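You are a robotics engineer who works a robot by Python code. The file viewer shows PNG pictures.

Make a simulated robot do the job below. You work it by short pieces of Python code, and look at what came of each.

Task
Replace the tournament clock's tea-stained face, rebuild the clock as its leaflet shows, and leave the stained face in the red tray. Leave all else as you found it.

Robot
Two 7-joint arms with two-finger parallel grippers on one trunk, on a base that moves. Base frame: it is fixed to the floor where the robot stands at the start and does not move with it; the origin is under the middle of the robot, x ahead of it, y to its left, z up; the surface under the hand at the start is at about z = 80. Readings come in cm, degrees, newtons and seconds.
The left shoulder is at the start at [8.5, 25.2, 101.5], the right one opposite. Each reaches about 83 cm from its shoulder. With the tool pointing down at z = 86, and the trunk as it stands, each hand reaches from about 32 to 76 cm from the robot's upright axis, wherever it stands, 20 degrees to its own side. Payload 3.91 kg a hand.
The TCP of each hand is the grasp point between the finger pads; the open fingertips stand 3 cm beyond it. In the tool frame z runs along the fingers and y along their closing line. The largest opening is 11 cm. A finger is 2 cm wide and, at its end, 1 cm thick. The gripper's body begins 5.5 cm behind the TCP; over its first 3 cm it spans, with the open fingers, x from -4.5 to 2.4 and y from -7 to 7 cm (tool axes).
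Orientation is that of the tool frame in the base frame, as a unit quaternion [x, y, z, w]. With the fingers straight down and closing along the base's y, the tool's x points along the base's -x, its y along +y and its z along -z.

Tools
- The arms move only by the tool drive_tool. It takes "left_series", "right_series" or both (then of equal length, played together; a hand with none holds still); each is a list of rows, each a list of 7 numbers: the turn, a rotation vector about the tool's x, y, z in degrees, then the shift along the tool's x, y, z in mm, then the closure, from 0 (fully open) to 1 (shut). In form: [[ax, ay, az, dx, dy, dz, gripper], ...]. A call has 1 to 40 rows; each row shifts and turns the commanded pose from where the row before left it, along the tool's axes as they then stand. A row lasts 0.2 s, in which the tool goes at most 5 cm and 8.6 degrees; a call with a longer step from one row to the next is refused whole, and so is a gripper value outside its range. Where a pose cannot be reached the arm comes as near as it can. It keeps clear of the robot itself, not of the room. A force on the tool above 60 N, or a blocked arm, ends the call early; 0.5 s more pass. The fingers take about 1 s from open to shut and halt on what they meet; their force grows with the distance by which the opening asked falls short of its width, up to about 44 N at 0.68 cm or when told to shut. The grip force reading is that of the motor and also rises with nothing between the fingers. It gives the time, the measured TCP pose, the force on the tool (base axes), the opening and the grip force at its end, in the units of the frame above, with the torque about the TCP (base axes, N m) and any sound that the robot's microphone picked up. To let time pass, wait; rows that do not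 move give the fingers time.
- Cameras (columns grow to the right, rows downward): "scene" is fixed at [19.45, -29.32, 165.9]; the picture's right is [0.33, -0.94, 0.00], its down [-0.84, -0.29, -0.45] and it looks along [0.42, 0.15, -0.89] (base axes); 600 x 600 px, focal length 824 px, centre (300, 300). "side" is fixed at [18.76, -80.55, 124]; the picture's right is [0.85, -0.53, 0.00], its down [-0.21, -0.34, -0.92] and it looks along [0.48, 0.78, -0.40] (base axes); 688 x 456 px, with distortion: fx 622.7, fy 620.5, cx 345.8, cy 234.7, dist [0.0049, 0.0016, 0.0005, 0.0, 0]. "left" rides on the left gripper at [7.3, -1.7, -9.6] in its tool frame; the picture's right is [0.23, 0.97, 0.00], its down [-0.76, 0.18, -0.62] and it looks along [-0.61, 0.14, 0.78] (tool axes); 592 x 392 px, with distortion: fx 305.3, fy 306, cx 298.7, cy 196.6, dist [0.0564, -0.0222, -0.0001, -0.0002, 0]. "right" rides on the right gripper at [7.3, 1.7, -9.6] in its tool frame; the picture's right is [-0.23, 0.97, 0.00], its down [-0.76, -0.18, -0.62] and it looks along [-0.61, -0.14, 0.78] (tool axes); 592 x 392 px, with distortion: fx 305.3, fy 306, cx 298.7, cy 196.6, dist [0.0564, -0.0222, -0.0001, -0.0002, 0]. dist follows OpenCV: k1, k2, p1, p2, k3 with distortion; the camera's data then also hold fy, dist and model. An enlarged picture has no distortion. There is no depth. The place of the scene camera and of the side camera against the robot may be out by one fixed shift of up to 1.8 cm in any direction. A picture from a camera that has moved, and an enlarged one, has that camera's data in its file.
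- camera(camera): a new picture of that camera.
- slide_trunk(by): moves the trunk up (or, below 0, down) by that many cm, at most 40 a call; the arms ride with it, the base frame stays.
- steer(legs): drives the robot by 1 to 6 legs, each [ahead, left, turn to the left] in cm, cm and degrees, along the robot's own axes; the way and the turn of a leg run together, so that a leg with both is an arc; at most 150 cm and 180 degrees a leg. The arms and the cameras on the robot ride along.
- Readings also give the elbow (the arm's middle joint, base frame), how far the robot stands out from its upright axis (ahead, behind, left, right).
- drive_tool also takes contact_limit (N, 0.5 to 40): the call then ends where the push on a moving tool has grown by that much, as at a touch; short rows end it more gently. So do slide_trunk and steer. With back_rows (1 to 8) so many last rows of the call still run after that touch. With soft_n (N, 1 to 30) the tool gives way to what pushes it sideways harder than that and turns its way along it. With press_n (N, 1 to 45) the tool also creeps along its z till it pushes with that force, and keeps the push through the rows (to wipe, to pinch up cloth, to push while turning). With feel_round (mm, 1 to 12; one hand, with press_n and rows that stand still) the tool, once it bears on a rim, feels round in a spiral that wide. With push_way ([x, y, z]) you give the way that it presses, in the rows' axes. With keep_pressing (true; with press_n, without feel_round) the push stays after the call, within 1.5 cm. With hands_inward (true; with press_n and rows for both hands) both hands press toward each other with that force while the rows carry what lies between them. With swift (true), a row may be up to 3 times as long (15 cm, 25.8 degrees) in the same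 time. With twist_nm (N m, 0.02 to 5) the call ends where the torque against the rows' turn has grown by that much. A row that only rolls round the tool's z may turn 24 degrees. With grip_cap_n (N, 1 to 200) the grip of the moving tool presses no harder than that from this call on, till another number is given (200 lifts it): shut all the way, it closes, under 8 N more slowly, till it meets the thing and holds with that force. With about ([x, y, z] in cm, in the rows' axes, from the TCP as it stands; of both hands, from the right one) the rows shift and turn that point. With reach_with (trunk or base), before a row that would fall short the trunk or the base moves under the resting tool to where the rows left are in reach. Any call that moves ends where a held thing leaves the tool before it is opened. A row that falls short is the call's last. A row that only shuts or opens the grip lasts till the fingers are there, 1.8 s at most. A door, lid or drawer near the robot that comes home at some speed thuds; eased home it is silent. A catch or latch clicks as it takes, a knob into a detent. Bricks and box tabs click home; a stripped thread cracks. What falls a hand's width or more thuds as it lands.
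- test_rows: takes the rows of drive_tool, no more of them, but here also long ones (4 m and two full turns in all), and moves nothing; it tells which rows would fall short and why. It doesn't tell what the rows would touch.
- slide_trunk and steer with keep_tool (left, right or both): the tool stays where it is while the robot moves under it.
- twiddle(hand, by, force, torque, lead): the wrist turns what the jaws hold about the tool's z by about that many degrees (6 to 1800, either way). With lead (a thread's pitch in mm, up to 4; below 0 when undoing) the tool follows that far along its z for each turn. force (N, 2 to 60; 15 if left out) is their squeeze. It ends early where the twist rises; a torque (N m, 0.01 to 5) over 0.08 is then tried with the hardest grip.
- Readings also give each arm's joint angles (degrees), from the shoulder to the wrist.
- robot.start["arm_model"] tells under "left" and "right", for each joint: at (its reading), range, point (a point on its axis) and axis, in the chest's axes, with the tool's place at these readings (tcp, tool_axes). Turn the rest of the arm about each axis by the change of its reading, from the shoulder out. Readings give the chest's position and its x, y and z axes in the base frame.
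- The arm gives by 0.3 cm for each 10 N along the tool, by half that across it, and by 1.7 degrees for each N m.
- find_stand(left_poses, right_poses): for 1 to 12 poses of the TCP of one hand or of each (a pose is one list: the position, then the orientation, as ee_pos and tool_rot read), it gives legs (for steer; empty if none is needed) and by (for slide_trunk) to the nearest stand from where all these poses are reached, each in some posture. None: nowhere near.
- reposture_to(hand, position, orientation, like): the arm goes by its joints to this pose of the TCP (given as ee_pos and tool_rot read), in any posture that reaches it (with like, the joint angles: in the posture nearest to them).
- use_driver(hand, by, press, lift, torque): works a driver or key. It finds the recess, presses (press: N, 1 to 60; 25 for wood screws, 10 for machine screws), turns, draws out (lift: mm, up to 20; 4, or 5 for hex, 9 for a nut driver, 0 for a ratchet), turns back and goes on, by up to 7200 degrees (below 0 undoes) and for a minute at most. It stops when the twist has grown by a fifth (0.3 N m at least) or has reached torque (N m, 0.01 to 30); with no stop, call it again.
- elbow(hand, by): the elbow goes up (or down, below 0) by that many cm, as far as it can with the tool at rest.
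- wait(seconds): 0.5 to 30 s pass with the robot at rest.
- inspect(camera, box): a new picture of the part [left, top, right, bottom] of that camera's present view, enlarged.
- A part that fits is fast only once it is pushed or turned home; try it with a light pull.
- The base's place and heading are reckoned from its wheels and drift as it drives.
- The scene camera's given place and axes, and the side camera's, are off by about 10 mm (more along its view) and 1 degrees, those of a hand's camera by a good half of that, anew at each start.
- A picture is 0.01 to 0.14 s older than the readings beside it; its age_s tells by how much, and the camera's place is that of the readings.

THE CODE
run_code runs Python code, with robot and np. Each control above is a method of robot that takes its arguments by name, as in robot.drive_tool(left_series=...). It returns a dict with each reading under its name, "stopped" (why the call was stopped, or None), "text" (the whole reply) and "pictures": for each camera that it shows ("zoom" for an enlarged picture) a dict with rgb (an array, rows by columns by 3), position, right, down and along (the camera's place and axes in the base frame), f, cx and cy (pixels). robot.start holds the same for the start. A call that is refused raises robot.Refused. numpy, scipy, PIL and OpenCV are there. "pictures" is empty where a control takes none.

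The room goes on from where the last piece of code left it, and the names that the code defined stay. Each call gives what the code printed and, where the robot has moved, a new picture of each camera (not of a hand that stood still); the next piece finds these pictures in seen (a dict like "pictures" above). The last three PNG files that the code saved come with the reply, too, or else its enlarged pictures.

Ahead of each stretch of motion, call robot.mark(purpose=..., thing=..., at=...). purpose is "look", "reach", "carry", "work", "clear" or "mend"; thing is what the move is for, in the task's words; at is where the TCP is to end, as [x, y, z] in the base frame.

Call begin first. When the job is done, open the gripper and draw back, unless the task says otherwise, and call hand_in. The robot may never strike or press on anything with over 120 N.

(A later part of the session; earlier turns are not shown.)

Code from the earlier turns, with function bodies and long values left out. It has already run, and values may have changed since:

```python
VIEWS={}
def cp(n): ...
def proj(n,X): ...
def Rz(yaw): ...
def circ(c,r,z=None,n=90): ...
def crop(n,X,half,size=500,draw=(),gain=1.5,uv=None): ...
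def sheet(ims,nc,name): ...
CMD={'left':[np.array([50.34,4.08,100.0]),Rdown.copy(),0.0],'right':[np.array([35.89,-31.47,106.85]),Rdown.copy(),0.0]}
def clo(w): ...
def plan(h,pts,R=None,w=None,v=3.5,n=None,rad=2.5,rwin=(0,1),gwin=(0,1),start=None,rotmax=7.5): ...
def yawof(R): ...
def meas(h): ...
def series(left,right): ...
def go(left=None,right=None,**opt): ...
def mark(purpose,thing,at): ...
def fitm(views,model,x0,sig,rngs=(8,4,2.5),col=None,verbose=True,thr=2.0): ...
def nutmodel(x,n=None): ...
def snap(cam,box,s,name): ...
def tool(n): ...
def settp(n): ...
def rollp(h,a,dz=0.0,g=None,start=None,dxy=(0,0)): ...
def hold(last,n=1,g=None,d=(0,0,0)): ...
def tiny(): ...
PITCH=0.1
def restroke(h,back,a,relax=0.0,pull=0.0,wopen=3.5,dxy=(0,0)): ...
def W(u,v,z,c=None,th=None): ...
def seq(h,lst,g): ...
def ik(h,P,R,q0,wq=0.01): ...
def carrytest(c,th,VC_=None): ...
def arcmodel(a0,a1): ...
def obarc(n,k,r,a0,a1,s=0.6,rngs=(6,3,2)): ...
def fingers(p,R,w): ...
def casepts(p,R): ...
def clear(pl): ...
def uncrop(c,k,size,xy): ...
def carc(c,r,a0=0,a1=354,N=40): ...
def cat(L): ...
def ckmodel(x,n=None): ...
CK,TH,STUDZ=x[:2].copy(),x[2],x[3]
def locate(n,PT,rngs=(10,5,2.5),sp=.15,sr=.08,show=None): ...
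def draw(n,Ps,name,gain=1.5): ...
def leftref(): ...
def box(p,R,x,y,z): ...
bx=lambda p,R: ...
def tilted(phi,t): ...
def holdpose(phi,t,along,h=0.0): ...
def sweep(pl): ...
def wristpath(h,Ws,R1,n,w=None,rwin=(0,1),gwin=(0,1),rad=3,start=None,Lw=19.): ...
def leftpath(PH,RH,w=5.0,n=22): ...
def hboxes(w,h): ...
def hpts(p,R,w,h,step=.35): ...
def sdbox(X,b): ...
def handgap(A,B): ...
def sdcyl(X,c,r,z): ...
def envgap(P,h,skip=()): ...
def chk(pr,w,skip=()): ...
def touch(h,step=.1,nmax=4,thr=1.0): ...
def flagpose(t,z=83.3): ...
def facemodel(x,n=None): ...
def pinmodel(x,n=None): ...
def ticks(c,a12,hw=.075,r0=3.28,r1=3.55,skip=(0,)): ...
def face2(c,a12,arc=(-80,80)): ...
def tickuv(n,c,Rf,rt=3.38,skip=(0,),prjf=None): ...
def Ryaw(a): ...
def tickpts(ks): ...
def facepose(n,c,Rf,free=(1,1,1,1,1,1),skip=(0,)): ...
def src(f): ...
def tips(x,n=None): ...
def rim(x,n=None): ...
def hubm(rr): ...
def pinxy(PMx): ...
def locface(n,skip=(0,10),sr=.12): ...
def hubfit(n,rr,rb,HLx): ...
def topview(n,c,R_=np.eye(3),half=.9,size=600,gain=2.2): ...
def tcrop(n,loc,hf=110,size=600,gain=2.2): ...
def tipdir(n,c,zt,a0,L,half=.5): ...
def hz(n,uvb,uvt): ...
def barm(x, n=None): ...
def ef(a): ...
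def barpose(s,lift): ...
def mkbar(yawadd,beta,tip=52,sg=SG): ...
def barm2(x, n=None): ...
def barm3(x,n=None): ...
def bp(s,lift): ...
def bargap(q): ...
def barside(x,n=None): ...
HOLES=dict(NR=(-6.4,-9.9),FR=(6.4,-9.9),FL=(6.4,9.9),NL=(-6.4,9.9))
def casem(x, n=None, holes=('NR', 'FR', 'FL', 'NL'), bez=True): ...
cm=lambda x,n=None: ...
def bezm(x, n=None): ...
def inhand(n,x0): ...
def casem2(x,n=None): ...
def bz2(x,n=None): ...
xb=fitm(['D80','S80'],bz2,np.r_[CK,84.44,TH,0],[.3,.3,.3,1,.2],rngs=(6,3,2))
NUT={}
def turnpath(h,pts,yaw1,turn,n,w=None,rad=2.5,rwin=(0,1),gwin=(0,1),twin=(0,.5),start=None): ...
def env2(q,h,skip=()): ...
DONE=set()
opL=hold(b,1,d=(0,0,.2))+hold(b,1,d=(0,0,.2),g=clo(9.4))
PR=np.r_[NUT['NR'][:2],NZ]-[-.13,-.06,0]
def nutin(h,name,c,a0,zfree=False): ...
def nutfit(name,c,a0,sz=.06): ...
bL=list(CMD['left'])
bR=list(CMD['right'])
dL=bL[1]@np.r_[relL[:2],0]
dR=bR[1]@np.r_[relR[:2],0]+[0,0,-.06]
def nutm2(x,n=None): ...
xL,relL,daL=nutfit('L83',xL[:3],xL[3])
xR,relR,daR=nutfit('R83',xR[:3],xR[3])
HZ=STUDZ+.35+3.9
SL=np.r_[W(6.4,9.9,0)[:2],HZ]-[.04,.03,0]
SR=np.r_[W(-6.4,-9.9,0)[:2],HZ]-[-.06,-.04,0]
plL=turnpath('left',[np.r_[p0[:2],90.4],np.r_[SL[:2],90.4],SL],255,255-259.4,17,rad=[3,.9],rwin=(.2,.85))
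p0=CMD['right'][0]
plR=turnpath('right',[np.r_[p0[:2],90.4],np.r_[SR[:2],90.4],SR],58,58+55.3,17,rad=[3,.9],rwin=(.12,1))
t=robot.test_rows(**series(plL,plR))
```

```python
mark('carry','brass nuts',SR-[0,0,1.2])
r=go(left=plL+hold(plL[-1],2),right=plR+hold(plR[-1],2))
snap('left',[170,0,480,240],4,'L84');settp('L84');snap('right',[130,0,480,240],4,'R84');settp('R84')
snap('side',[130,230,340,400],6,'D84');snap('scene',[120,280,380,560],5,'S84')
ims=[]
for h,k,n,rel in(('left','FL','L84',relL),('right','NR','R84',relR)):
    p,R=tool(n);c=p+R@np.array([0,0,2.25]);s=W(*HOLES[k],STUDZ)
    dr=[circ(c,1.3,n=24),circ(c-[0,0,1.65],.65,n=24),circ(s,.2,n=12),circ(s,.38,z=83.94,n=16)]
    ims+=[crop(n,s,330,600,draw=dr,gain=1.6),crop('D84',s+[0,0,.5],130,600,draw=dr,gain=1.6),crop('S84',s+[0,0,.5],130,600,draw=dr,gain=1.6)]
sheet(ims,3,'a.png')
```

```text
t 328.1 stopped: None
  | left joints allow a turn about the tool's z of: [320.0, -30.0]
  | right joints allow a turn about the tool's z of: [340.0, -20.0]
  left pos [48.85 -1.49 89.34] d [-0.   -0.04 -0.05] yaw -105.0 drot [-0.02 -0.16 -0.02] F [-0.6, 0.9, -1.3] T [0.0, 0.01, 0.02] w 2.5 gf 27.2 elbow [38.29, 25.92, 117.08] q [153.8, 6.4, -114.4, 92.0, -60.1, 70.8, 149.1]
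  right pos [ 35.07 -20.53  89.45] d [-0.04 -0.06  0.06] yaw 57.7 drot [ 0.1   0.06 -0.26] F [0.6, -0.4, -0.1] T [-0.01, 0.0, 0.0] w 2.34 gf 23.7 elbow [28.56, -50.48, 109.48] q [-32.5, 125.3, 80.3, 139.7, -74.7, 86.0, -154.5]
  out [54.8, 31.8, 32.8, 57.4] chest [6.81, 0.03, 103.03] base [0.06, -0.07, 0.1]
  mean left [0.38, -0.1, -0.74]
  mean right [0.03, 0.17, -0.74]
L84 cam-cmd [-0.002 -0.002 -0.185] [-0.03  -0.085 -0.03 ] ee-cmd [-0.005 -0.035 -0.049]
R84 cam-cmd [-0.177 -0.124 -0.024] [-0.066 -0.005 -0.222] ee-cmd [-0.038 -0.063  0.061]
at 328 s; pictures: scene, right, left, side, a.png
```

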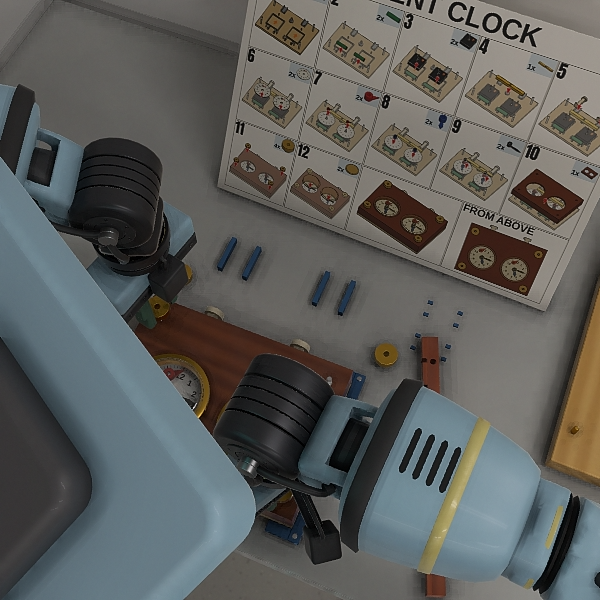

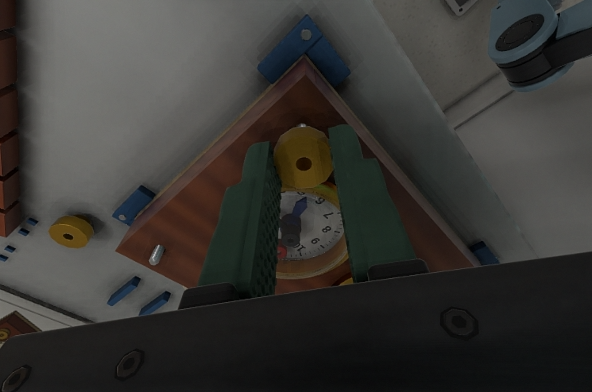

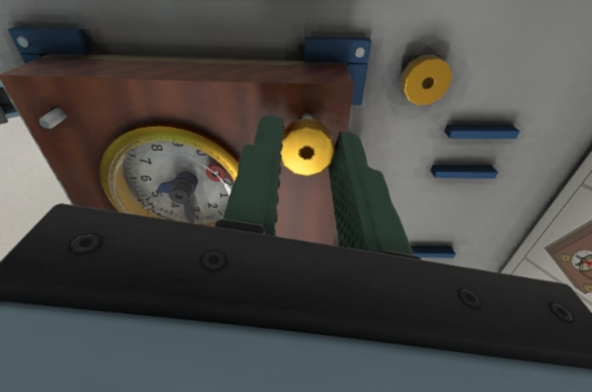

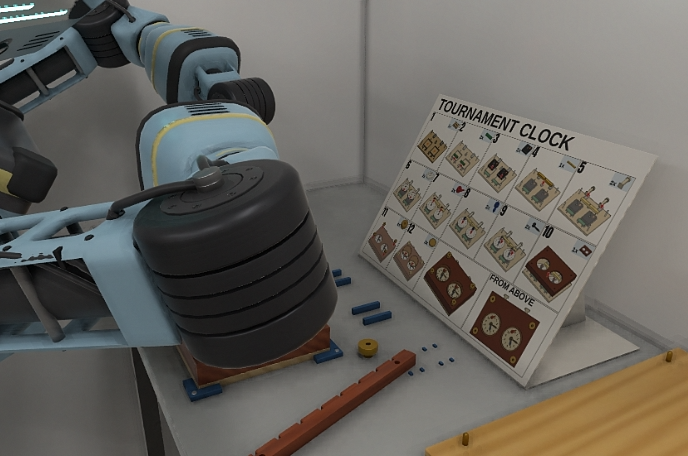

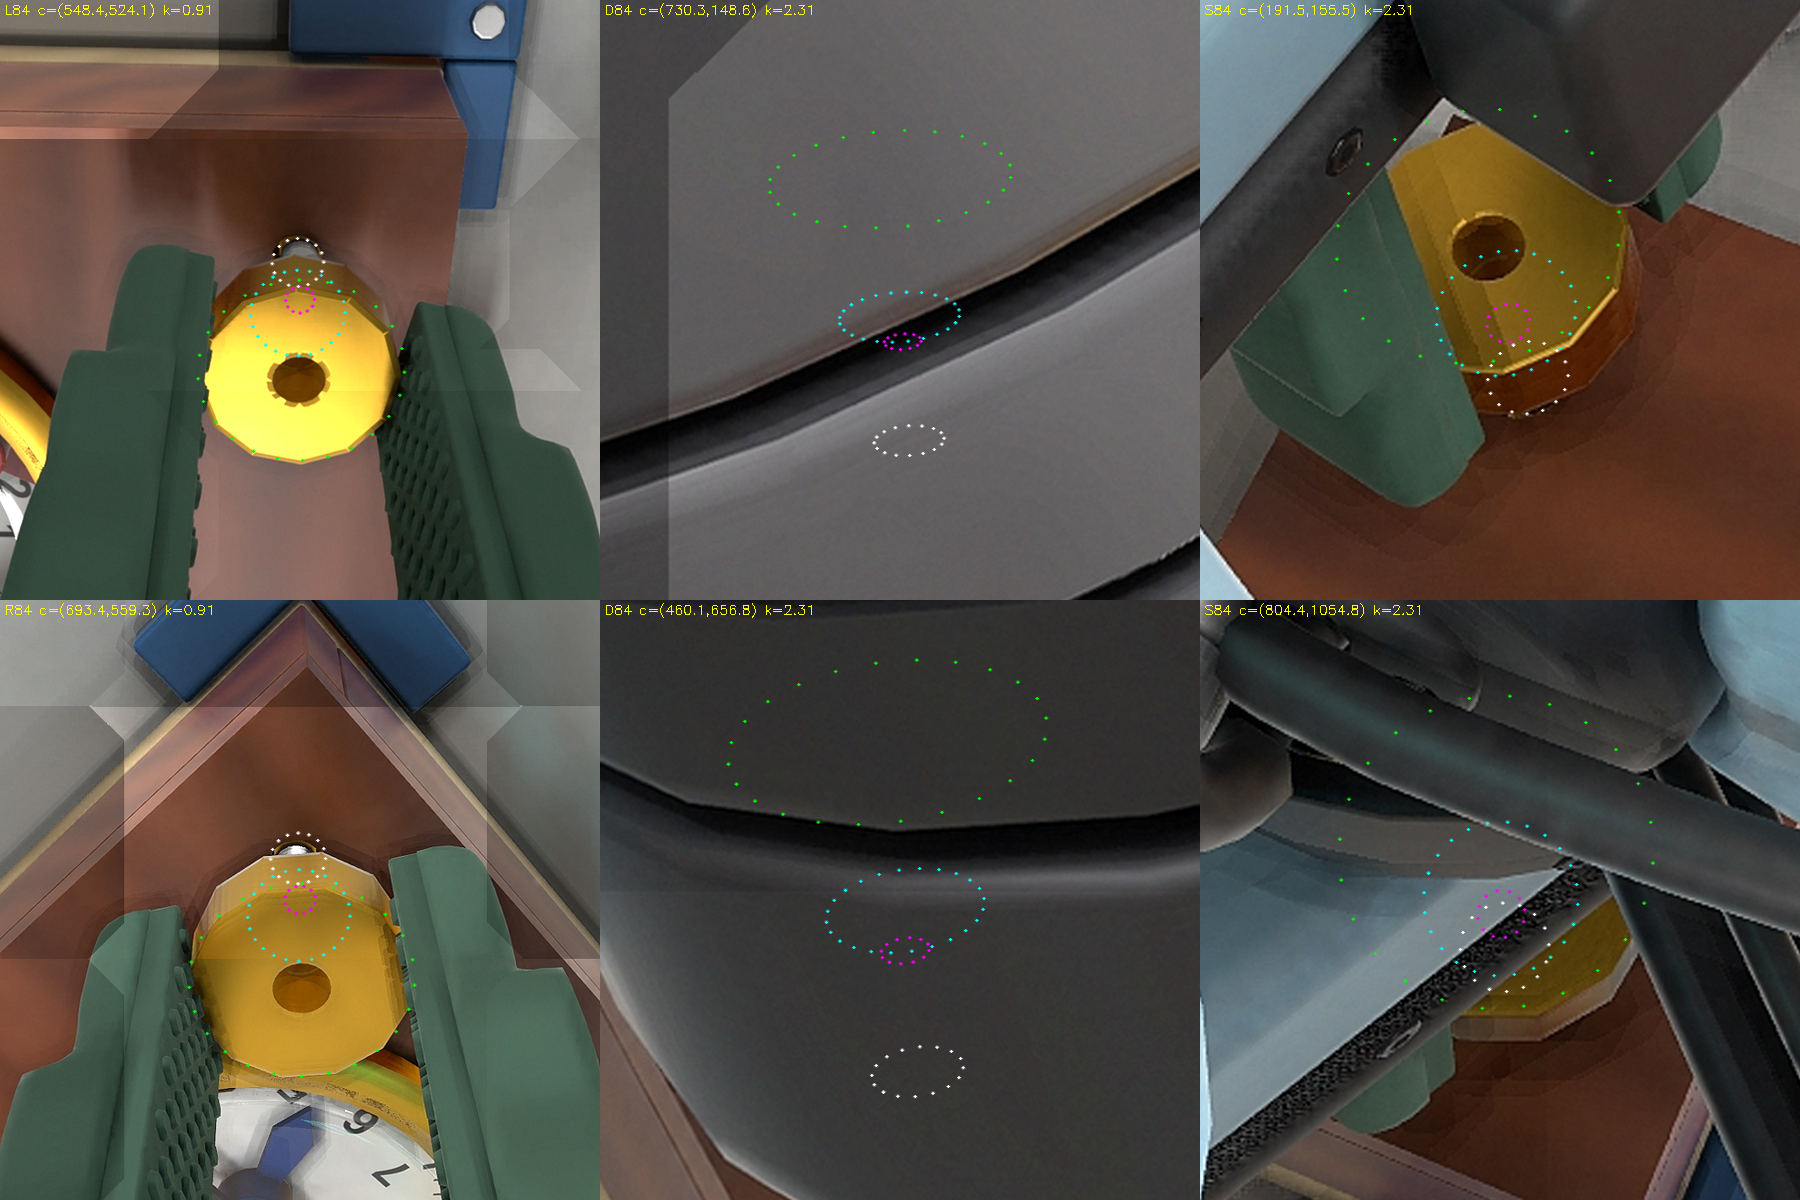

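```python
def seg(a,b,N=20):
    s=np.linspace(0,1,N)[:,None];return a*(1-s)+b*s,np.tile((b-a)/np.linalg.norm(b-a),(N,1))
def caseedges(x,dim,which='nfrl',lo=-1,hi=1):
    Wc=lambda u,v:W(u,v,83.95,x[:2],x[2]);un,uf,vr,vl=dim;L=[]
    if 'n' in which:L.append(seg(Wc(un,-11),Wc(un,11)))
    if 'f' in which:L.append(seg(Wc(uf,-11),Wc(uf,11)))
    if 'r' in which:L.append(seg(Wc(-7.5,vr),Wc(8,vr)))
    if 'l' in which:L.append(seg(Wc(-7.5,vl),Wc(8,vl)))
    return cat(L)
CP=np.r_[xb[:2],xb[3]]
dim=fitm(['D80','S80'],lambda d,n=None:caseedges(CP,d,'nfrl' if n[0]=='D' else 'fr'),[-8.3,8.7,-11.8,11.8],[.3]*4,rngs=(5,3,2))
def refs(k):
    Wc=lambda u,v,z:W(u,v,z,CP[:2],CP[2])
    s=-1 if k[1]=='R' else 1
    L=[caseedges(CP,dim,('r' if s<0 else 'l')+('n' if k[0]=='N' else 'f')),carc(Wc(-1.2,5.2*s,84.45),4.4,N=60)]
    for kk,(u,v) in HOLES.items():
        if kk!=k and kk not in DONE: L.append(carc(W(u,v,STUDZ),.2,N=14))
    return cat(L)
def vis(n,PT,h):
    # drop points hidden by the fingers, the nut or the hand's body
    p,R=tool(n);o=cp(n)[0];P,T=PT;ok=np.ones(len(P),bool);w=VIEWS[n]['state'][h+'_gripper_width']
    B=list(hboxes(w,h)[:7])+[np.array([[-1.4,1.4],[-1.4,1.4],[2.1,3.9]])]
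    for s in np.linspace(0.02,.95,120):
        X=((P*(1-s)+o*s)-p)@R
        for b in B: ok&=sdbox(X,b)>.12
    return P[ok],T[ok]
res={}
for h,k,n in(('left','FL','L84'),('right','NR','R84')):
    PT=vis(n,refs(k),h);p,R=locate(n,PT,rngs=(10,5,2.5))
    x,rel,da=nutfit(n,p+R@np.array([0,0,2.27]),yawof(R),sz=.001);s=W(*HOLES[k],STUDZ)
    print(k,'nut-stud',x[:2]-s[:2],'axis-stud',(p+R[:,2]*3)[:2]-s[:2]);res[h]=(x,p)
    draw(n,[PT[0],nutm2(x)[0],circ(s,.3,z=83.94,n=16)],'a.png' if h=='left' else 'b.png',gain=1.7)
p,R=tool('L84');xs=fitm(['S84'],lambda x,n=None:carc(np.r_[x,res['left'][0][2]+.06],.335,N=24),res['left'][0][:2],[.4,.4],rngs=(8,4,2));print('scene: nut-stud',xs-W(6.4,9.9,0)[:2])
fitm(['S84'],lambda x,n=None:carc(np.r_[x,STUDZ],.2,N=20),W(6.4,-9.9,0)[:2],[.3,.3],rngs=(4,2));print(W(6.4,-9.9,0))
```

```text
fit ['D80', 'S80'] [ -8.305   8.687 -11.805  11.796] n 108 med 0.27
 locate L84 n 21 med 0.23 vd [-0.04  -0.042 -0.037 -0.001  0.001  0.001] tool [48.813 -1.514 89.327] off [-0.042 -0.059 -0.062] rot [-0.026 -0.122 -0.026]
 fit ['L84'] [  48.785   -1.566   87.057 -101.432] n 79 med 0.48
  L84 in tool [-0.058 -0.018  2.27 ] flat off 3.6
FL nut-stud [-0.11  -0.141] axis-stud [-0.076 -0.091]
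 locate R84 n 26 med 0.13 vd [-0.11  -0.063 -0.036 -0.003  0.002  0.013] tool [ 34.979 -20.562  89.384] off [-0.129 -0.095 -0.005] rot [ 0.014  0.027 -0.227]
 fit ['R84'] [ 34.994 -20.552  87.114  57.662] n 79 med 0.50
  R84 in tool [-0.017 -0.008  2.27 ] flat off -0.1
NR nut-stud [-0.055 -0.044] axis-stud [-0.071 -0.054]
 fit ['S84'] [48.77  -1.619] n 24 med 0.02
scene: nut-stud [-0.125 -0.194]
 fit ['S84'] [ 47.829 -21.205] n 20 med 0.02
[ 47.83  -21.196   0.   ]
at 328 s; pictures: a.png, b.png
```

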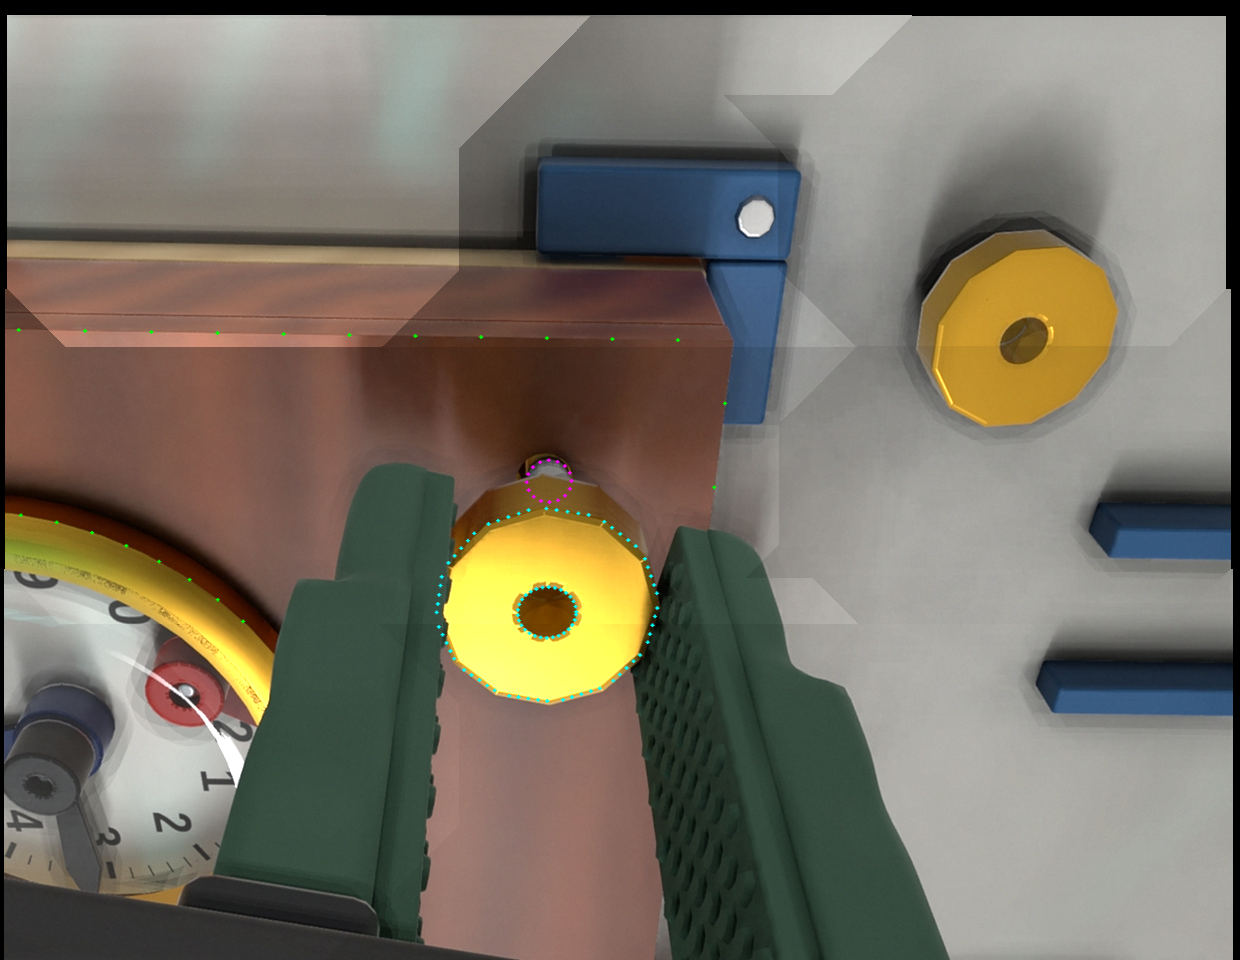

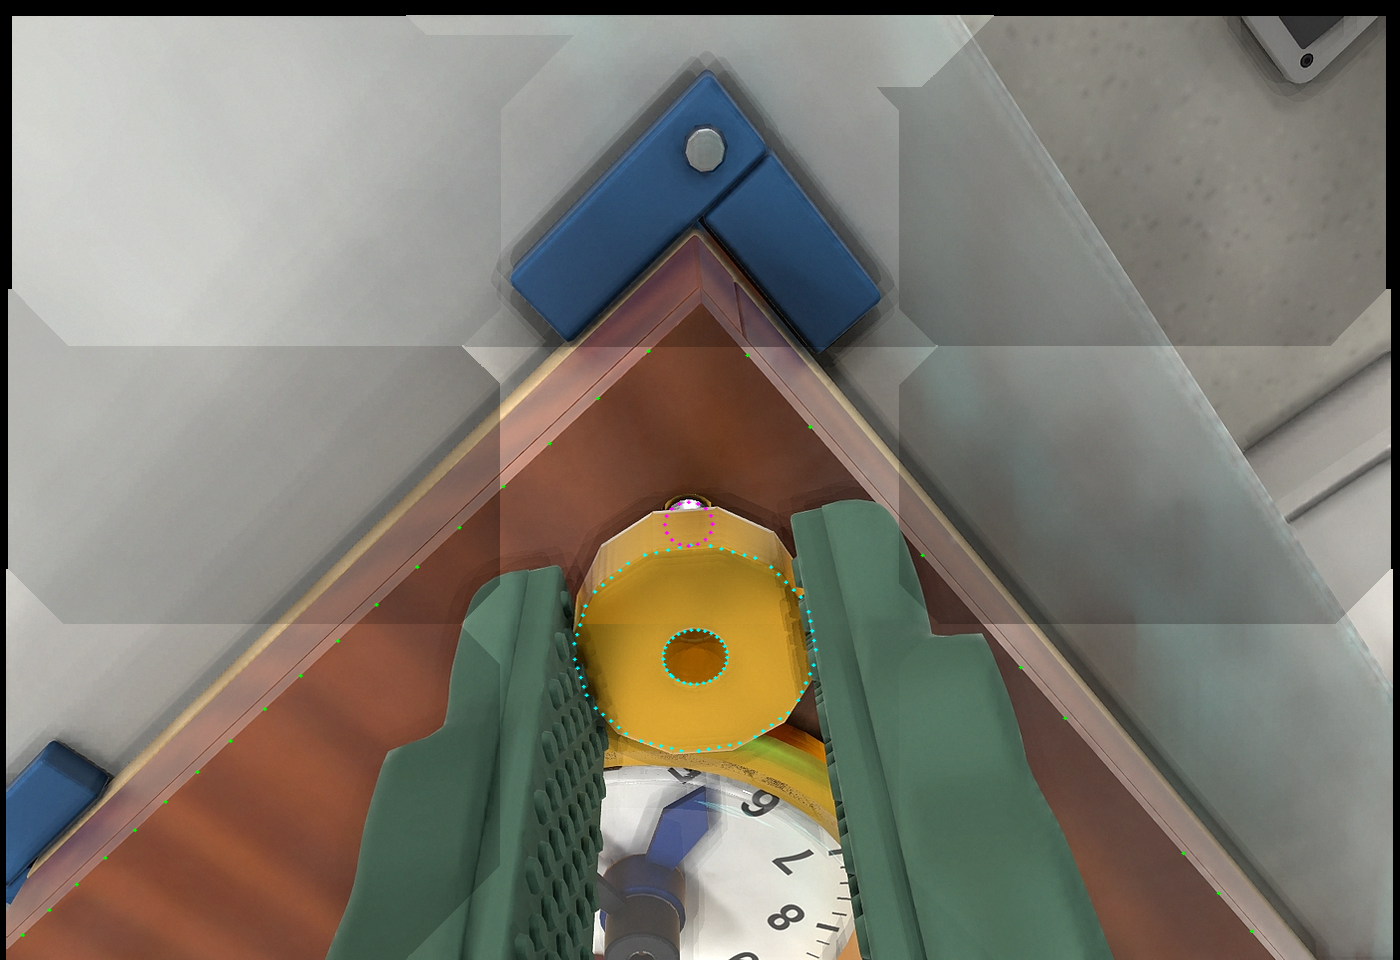

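```python
xl=fitm(['L84','S84'],lambda x,n=None:carc(x,.335,N=24),res['left'][0][:3]+[0,0,.06],[.4,.4,.4],rngs=(5,3,2))
sL=W(6.4,9.9,0);sR=W(-6.4,-9.9,0)
dL=np.r_[sL[:2]-xl[:2],0];dR=np.r_[sR[:2]-res['right'][0][:2],0];print(dL,dR,xl[2])
zL=86.05-xl[2];zR=86.05-(res['right'][0][2]+.06);print(zL,zR)
pL=CMD['left'][0];pR=CMD['right'][0]
plL=plan('left',[pL+dL+[0,0,-.1],pL+dL+[0,0,zL]],n=9,rad=.1);plR=plan('right',[pR+dR+[0,0,-.1],pR+dR+[0,0,zR]],n=9,rad=.1)
mark('work','brass nuts',plR[-1][0])
r=go(left=plL+hold(plL[-1],3),right=plR+hold(plR[-1],3),contact_limit=5)
snap('left',[170,0,480,240],4,'L85');settp('L85');snap('right',[130,0,480,240],4,'R85');settp('R85')
for h,k,n in(('left','FL','L85'),('right','NR','R85')):
    PT=vis(n,refs(k),h);p,R=locate(n,PT,rngs=(10,5,2.5))
    x,rel,da=nutfit(n,p+R@np.array([0,0,2.27]),yawof(R),sz=.001);s=W(*HOLES[k],STUDZ)
    print(k,'nut-stud',x[:2]-s[:2],'axis-stud',(p+R[:,2]*3)[:2]-s[:2]);res[h]=(x,p)
sheet([crop(n,res[h][0][:3],220,600,gain=1.6) for h,n in(('left','L85'),('right','R85'))],2,'a.png')
```

```text
fit ['L84', 'S84'] [48.792 -1.596 87.054] n 48 med 0.04
[0.103 0.172 0.   ] [0.055 0.044 0.   ] 87.05437400046297
-1.004374000462974 -1.1235219074761602
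t 330.7 stopped: None
  | left joints allow a turn about the tool's z of: [320.0, -40.0]
  | right joints allow a turn about the tool's z of: [340.0, -20.0]
  left pos [48.93 -1.26 88.26] d [-0.03  0.02 -0.12] yaw -105.0 drot [0.   0.   0.05] F [-1.5, -0.4, -1.9] T [-0.01, -0.02, 0.04] w 2.5 gf 27.5 elbow [38.2, 26.18, 116.41] q [153.0, 6.6, -115.1, 92.4, -61.0, 69.9, 149.3]
  right pos [ 35.05 -20.46  88.37] d [-0.11 -0.04  0.1 ] yaw 57.6 drot [ 0.1   0.06 -0.36] F [0.7, -0.5, -0.7] T [0.02, -0.01, -0.04] w 2.34 gf 22.9 elbow [29.18, -50.75, 109.59] q [-33.5, 125.4, 79.1, 140.1, -76.6, 85.0, -154.1]
  out [54.9, 31.8, 32.9, 57.4] chest [6.81, 0.03, 103.03] base [0.06, -0.07, 0.1]
  mean left [-0.65, -0.46, -1.56]
  mean right [0.25, -0.12, -0.34]
L85 cam-cmd [-0.006  0.05  -0.083] [-0.009 -0.076 -0.02 ] ee-cmd [-0.028  0.023 -0.124]
R85 cam-cmd [-0.108 -0.062  0.081] [ 0.036 -0.029 -0.335] ee-cmd [-0.113 -0.037  0.105]
 locate L85 n 17 med 0.22 vd [-0.025 -0.067 -0.003 -0.001 -0.002 -0.004] tool [48.919 -1.338 88.32 ] off [-0.039 -0.055 -0.065] rot [-0.006 -0.04   0.009]
 fit ['L85'] [  48.887   -1.393   86.05  -108.175] n 78 med 0.52
  L85 in tool [-0.061 -0.019  2.27 ] flat off -3.2
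FL nut-stud [-0.008  0.032] axis-stud [0.026 0.086]
 locate R85 n 24 med 0.18 vd [-0.094  0.045 -0.02  -0.001  0.001  0.012] tool [ 35.013 -20.397  88.297] off [-0.15   0.026  0.032] rot [ 0.067  0.014 -0.335]
 fit ['R85'] [ 35.027 -20.384  86.027  57.308] n 83 med 0.49
  R85 in tool [-0.016 -0.007  2.27 ] flat off -0.4
NR nut-stud [-0.021  0.123] axis-stud [-0.036  0.114]
at 331 s; pictures: scene, right, left, side, a.png
```

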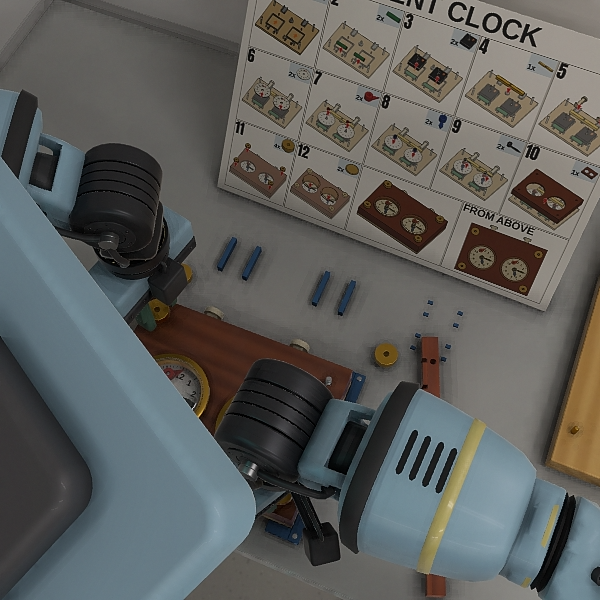

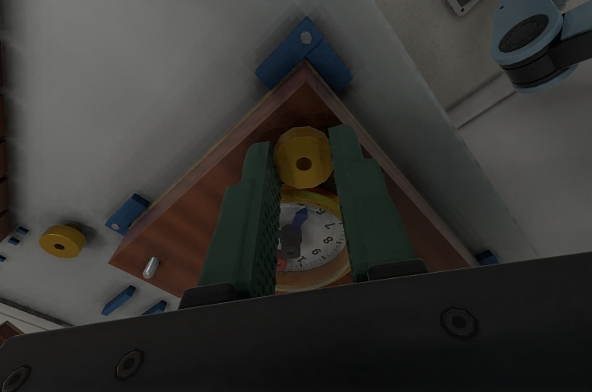

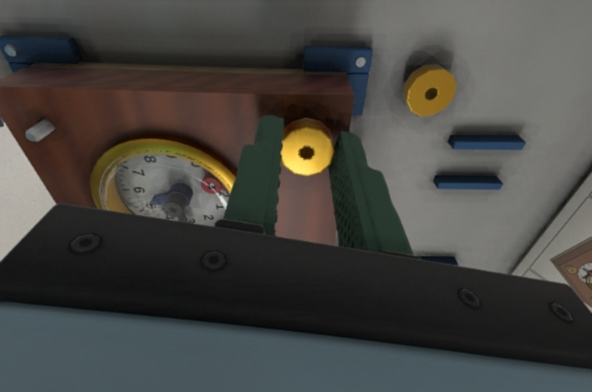

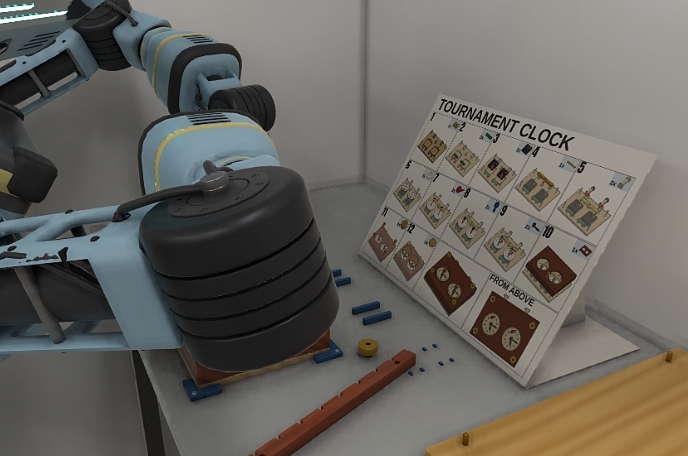

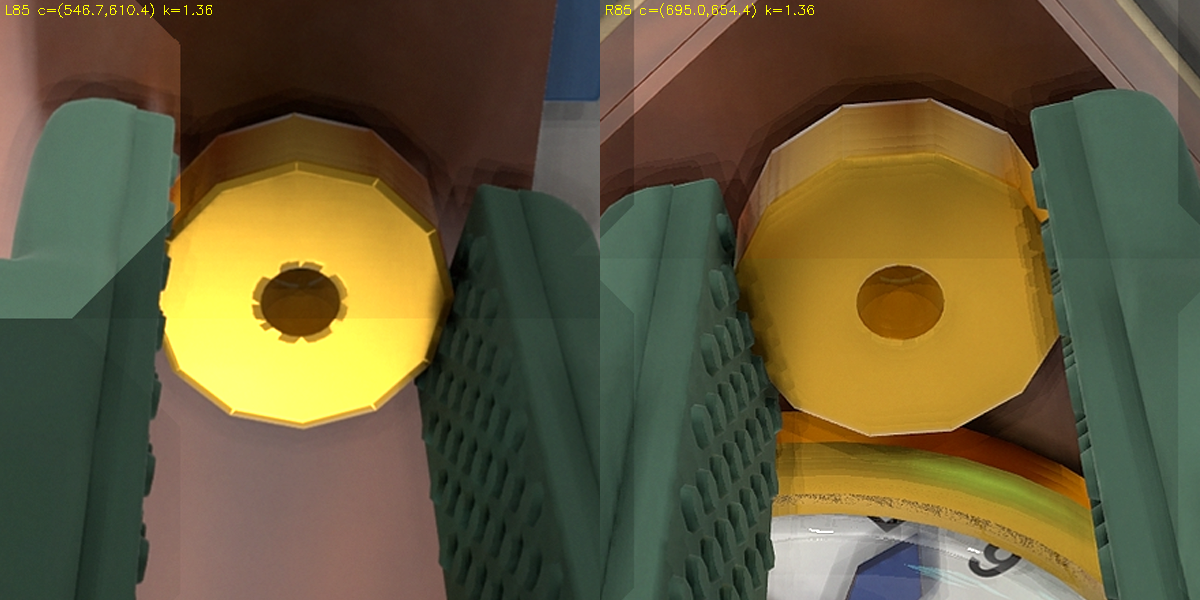

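```python
bL=list(CMD['left']);bR=list(CMD['right'])
r=go(left=hold(bL,4,d=(-.01,-.03,-.12)),right=hold(bR,4,d=(.01,-.04,-.1)))
```

```text
t 331.6 stopped: None
  | left joints allow a turn about the tool's z of: [320.0, -40.0]
  | right joints allow a turn about the tool's z of: [340.0, -20.0]
  left pos [48.92 -1.28 88.25] d [-0.03  0.03 -0.01] yaw -105.0 drot [-0.02 -0.16  0.05] F [-0.6, -0.2, 2.6] T [-0.02, 0.04, 0.01] w 2.5 gf 27.5 elbow [38.2, 26.18, 116.41] q [152.9, 6.5, -115.1, 92.4, -61.0, 69.8, 149.4]
  right pos [ 35.04 -20.43  88.3 ] d [-0.13  0.03  0.13] yaw 57.6 drot [ 0.1   0.06 -0.36] F [0.8, 0.3, -0.8] T [0.01, -0.03, 0.01] w 2.34 gf 23.0 elbow [28.83, -50.69, 109.32] q [-33.6, 125.4, 78.9, 140.1, -76.9, 84.9, -154.0]
  out [54.9, 31.8, 32.9, 57.4] chest [6.8, 0.03, 103.03] base [0.06, -0.07, 0.1]
  mean left [-0.56, -0.29, 1.49]
  mean right [0.78, 0.32, -0.39]
at 332 s; pictures: scene, side
```

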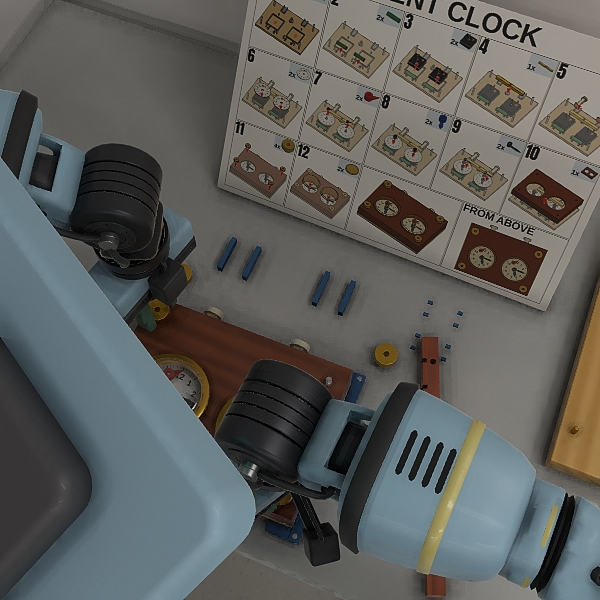

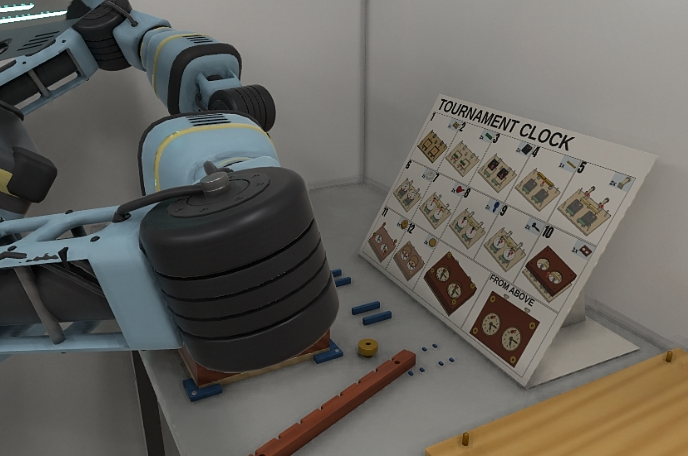

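```python
ok=touch('right',step=.1,nmax=3,thr=1.0)
snap('right',[130,0,480,240],4,'R86');settp('R86')
h,k,n='right','NR','R86'
PT=vis(n,refs(k),h);p,R=locate(n,PT,rngs=(10,5,2.5))
x,rel,da=nutfit(n,p+R@np.array([0,0,2.27]),yawof(R)+15,sz=.001);s=W(*HOLES[k],STUDZ)
print(k,'nut-stud',x[:2]-s[:2],'axis-stud',(p+R[:,2]*3)[:2]-s[:2]);tiny()
sL_=rollp('left',-300,dz=-PITCH*300/360);sR_=rollp('right',-300,dz=-PITCH*300/360)
print([handgap((a_[0],a_[1],clo(3.5)),(b_[0],b_[1],clo(3.5)))[0] for a_,b_ in zip(sL_,sR_)])
t=robot.test_rows(**series(sL_,sR_));print(t['text'],PITCH)
```

```text
t 332.5 stopped: None
  | right joints allow a turn about the tool's z of: [340.0, -20.0]
  right pos [ 35.04 -20.43  88.3 ] d [-0.13  0.03  0.23] yaw 57.6 drot [ 0.1   0.06 -0.36] F [1.3, -0.3, 2.6] T [0.06, -0.03, -0.02] w 2.34 gf 23.4 elbow [28.83, -50.69, 109.32] q [-33.6, 125.4, 78.9, 140.1, -76.9, 84.9, -154.0]
  out [54.9, 31.9, 32.9, 57.4] chest [6.78, 0.03, 103.03] base [0.06, -0.07, 0.1]
  mean right [0.42, -0.49, 2.67]
R86 cam-cmd [-0.105  0.12   0.198] [-0.004 -0.036 -0.131] ee-cmd [-0.133  0.033  0.235]
 locate R86 n 24 med 0.24 vd [-0.066 -0.064 -0.009 -0.     0.003 -0.012] tool [ 35.04  -20.51   88.173] off [-0.133 -0.047  0.108] rot [ 0.048  0.013 -0.257]
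 fit ['R86'] [ 35.054 -20.501  85.903  74.577] n 81 med 0.43
  R86 in tool [-0.014 -0.008  2.27 ] flat off -13.2
NR nut-stud [0.005 0.007] axis-stud [-0.009 -0.   ]
[np.float64(11.83), np.float64(11.47), np.float64(9.06), np.float64(11.1), np.float64(11.64), np.float64(10.47), np.float64(6.69), np.float64(4.7), np.float64(3.43), np.float64(5.49), np.float64(8.38), np.float64(11.66), np.float64(11.75), np.float64(11.44)]
every row is in reach 0.1
at 333 s; pictures: scene, side, a.png
```

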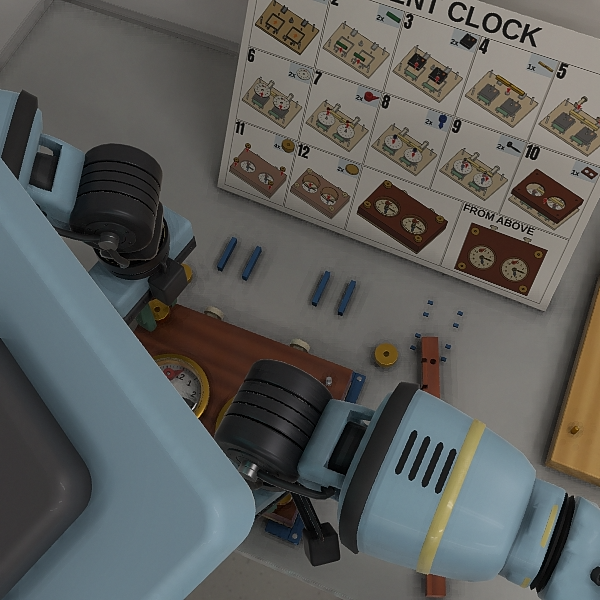

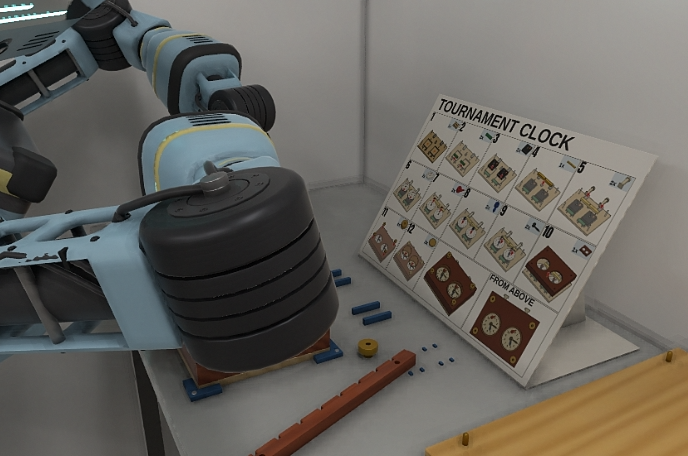

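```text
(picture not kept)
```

```python
TURN={'left':0.0,'right':0.0}
def gos(left=None,right=None,**opt):
    r=go(left,right,**opt)
    if r['stopped']:
        for h,ps in(('left',left),('right',right)):
            if ps:
                p,R=meas(h);CMD[h][1]=Rz(yawof(R))
    return r
sL_=rollp('left',-300,dz=-PITCH*300/360,dxy=(-.02,-.05));sR_=rollp('right',-300,dz=-PITCH*300/360+.02)
mark('work','brass nuts',sR_[-1][0])
r=gos(left=sL_+hold(sL_[-1],3),right=sR_+hold(sR_[-1],3),twist_nm=.2)
if not r['stopped']: TURN={'left':300.,'right':300.}
tiny()
```

```text
t 336.1 stopped: None
  | left joints allow a turn about the tool's z of: [20.0, -340.0]
  | right joints allow a turn about the tool's z of: [40.0, -320.0]
  left pos [48.89 -1.37 88.25] d [-0.04 -0.01  0.07] yaw -45.4 drot [ 0.28  0.38 -0.39] F [-2.4, 0.6, 2.6] T [-0.05, 0.09, 0.01] w 2.5 gf 27.6 elbow [41.25, 28.42, 106.39] q [132.8, 10.8, -90.7, 92.0, -81.8, 90.9, -144.2]
  right pos [ 35.16 -20.45  88.19] d [-0.01  0.01  0.19] yaw 117.5 drot [ 0.2  -0.12 -0.52] F [0.9, -0.7, 3.6] T [-0.02, -0.01, -0.07] w 2.34 gf 23.6 elbow [27.09, -49.12, 116.04] q [-14.6, 130.1, 57.7, 140.1, -72.8, 71.8, 142.6]
  out [54.6, 31.9, 34.0, 56.5] chest [6.76, 0.04, 103.04] base [0.06, -0.07, 0.1]
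  mean left [-2.16, 0.93, 2.83]
  mean right [0.75, -0.74, 3.4]
at 336 s; pictures: scene, right, left, side, a.png
```

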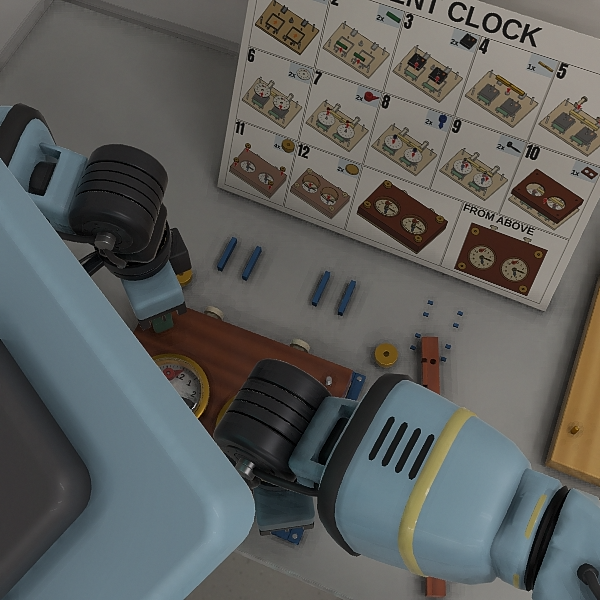

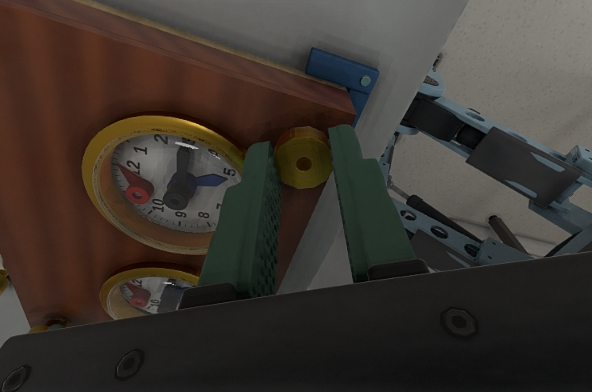

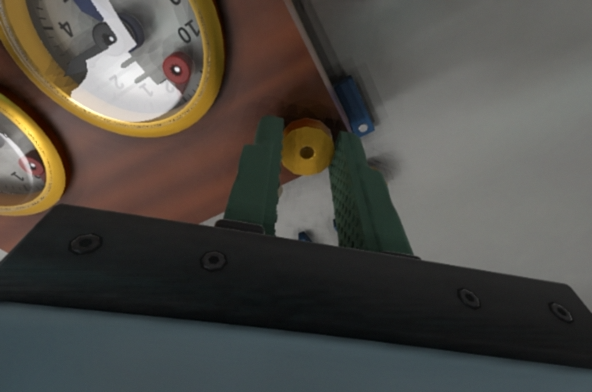

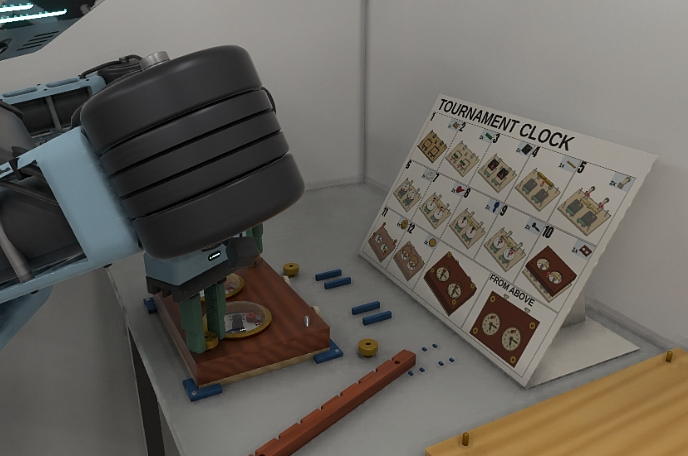

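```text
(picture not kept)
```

```python
def nutz(k,z0,name,views=('side',),show=False):
    s=W(*HOLES[k],z0);vs=[]
    for cam in views:
        n0='d0' if cam=='side' else 's0';u,v=proj(n0,s);box=[int(u-35),int(v-25),int(u+35),int(v+30)]
        nm=('D' if cam=='side' else 'S')+name;snap(cam,box,6,nm);vs.append(nm)
    x=fitm(vs,lambda x,n=None:carc(np.r_[s[:2]+x[1:],x[0]],.335,N=24),[z0,0,0],[.3,.03,.03],rngs=(6,3,2))
    return x,vs
x,vs=nutz('NR',85.92,'87')
im1=crop(vs[0],W(-6.4,-9.9,x[0]),110,600,draw=[circ(W(-6.4,-9.9,x[0]),.335,n=16)],gain=1.7)
x0_=fitm(['D0'],lambda x,n=None:carc(np.r_[W(-6.4,-9.9,0)[:2]-[.05,0]+x[1:],x[0]],.335,N=24),[85.65,0,0],[.3,.03,.03],rngs=(4,3,2))
im2=crop('D0',W(-6.4,-9.9,x0_[0]),73,600,draw=[circ(W(-6.4,-9.9,x0_[0])-[.05,0,0],.335,n=16)],gain=1.7)
sheet([im1,im2],2,'a.png')
sL_=restroke('left',300,-300,relax=-.07,dxy=(-.02,0.0));sR_=restroke('right',300,-300,relax=-.09)
t=robot.test_rows(**series(sL_+hold(sL_[-1],3),sR_+hold(sR_[-1],3)));print(t['text'],len(sL_))
```

```text
fit ['D87'] [85.965 -0.004  0.002] n 19 med 0.25
 fit ['D0'] [85.643 -0.007  0.002] n 24 med 0.23
every row is in reach 31
at 336 s; pictures: scene, side, a.png
```

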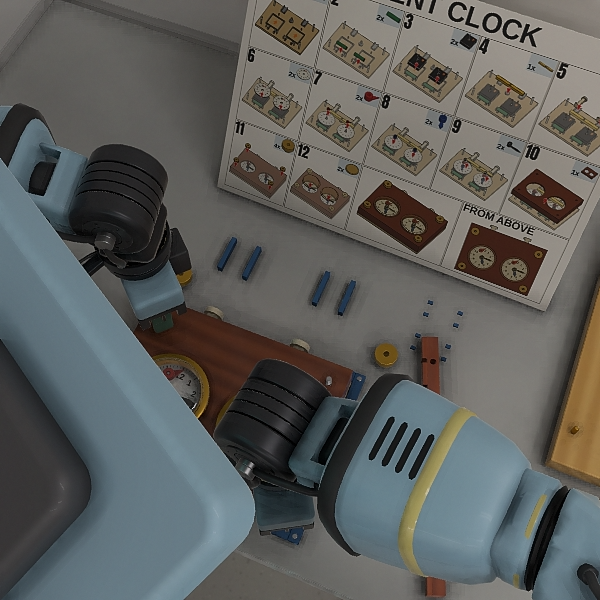

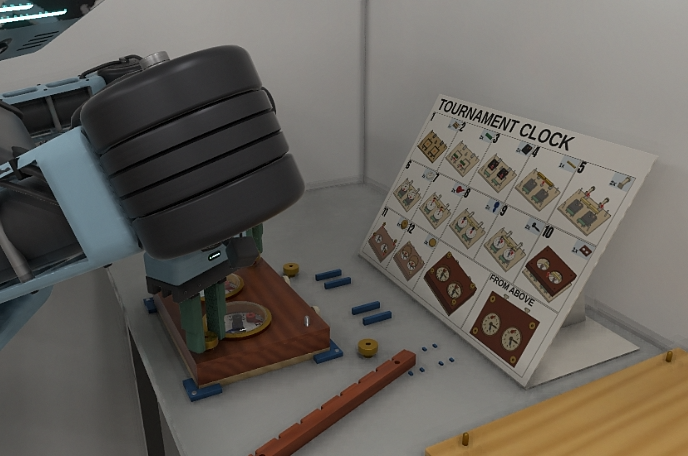

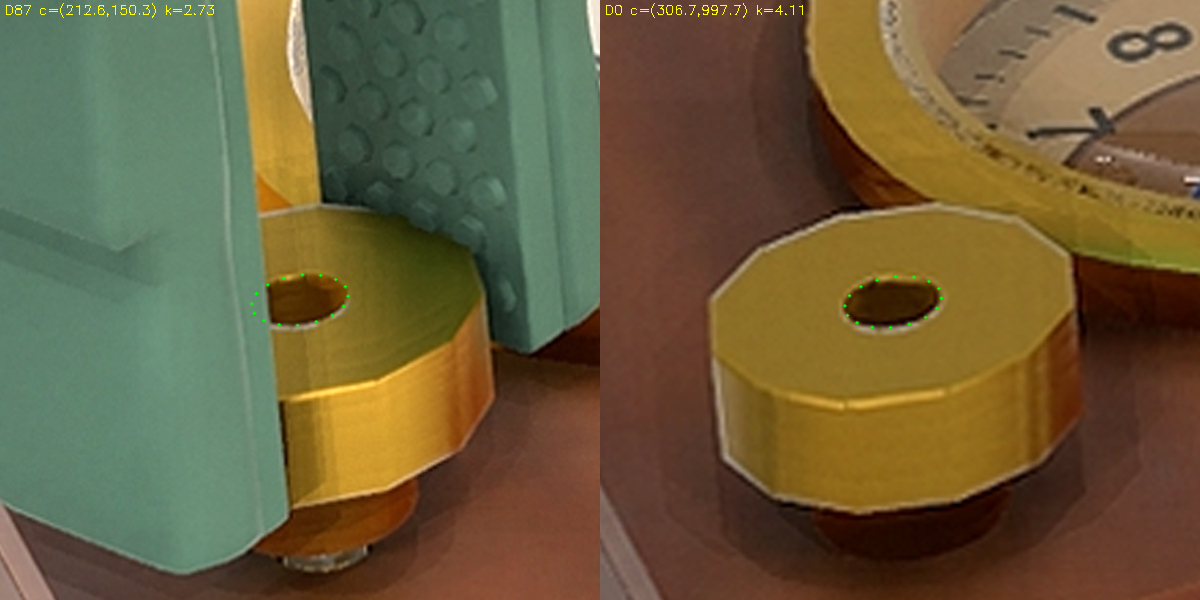

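```python
r=gos(left=sL_+hold(sL_[-1],3),right=sR_+hold(sR_[-1],3),twist_nm=.2)
assert not r['stopped']
TURN={h:TURN[h]+300 for h in TURN}
x,vs=nutz('NR',85.88,'88')
def relax(r,h): return -float(np.clip(r[h+'_mean force'][2]/33.,-.08,.1))
sL_=restroke('left',300,-300,relax=relax(r,'left'));sR_=restroke('right',300,-300,relax=relax(r,'right'))
if max(np.abs(r['left_mean force']).max(),np.abs(r['right_mean force']).max())<5:
    r=gos(left=sL_+hold(sL_[-1],3),right=sR_+hold(sR_[-1],3),twist_nm=.2)
    if not r['stopped']: TURN={h:TURN[h]+300 for h in TURN}
    x,vs=nutz('NR',85.8,'89')
print(TURN);tiny()
```

```text
t 344.0 stopped: None
  | left joints allow a turn about the tool's z of: [20.0, -340.0]
  | right joints allow a turn about the tool's z of: [30.0, -320.0]
  left pos [48.91 -1.41 88.2 ] d [ 0.   -0.05  0.03] yaw -44.8 drot [-0.09 -0.21  0.23] F [-0.3, -1.6, -0.3] T [-0.07, 0.11, -0.01] w 2.31 gf 25.7 elbow [41.46, 28.62, 106.03] q [132.8, 11.0, -90.1, 92.6, -82.4, 90.9, -143.2]
  right pos [ 35.22 -20.56  88.03] d [ 0.05 -0.1   0.02] yaw 117.8 drot [ 0.04 -0.16 -0.16] F [0.8, 0.4, 0.0] T [0.0, 0.0, 0.0] w 2.44 gf 28.3 elbow [26.97, -48.99, 116.0] q [-13.5, 130.3, 56.9, 140.2, -72.4, 71.3, 142.2]
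  out [54.5, 31.9, 34.1, 56.5] chest [6.75, -0.02, 102.76] base [0.06, -0.07, 0.1]
  mean left [0.12, 0.2, -0.1]
  mean right [0.1, -0.42, -0.06]
 fit ['D88'] [85.876 -0.007  0.002] n 18 med 0.24
t 352.5 stopped: None
  | left joints allow a turn about the tool's z of: [20.0, -340.0]
  | right joints allow a turn about the tool's z of: [30.0, -320.0]
  left pos [49.03 -1.39 88.12] d [ 0.12 -0.03  0.04] yaw -45.2 drot [ 0.19  0.17 -0.18] F [-2.9, -0.8, -0.3] T [-0.03, 0.03, -0.01] w 2.45 gf 28.5 elbow [41.46, 28.63, 106.24] q [133.0, 10.7, -90.4, 92.0, -81.9, 91.1, -143.8]
  right pos [ 35.05 -20.51  88.01] d [-0.12 -0.05  0.09] yaw 117.7 drot [-0.31 -0.08 -0.26] F [-0.2, -0.1, 0.0] T [-0.02, 0.02, -0.01] w 2.49 gf 25.8 elbow [26.89, -48.96, 116.01] q [-13.8, 130.3, 57.2, 140.2, -72.6, 71.6, 142.3]
  out [54.6, 31.9, 33.9, 56.5] chest [6.74, -0.03, 102.72] base [0.06, -0.07, 0.1]
  mean left [-2.29, -0.26, -0.08]
  mean right [0.22, 0.12, 0.47]
 fit ['D89'] [85.778 -0.002  0.   ] n 19 med 0.23
{'left': 900.0, 'right': 900.0}
at 353 s; pictures: scene, side, a.png
```

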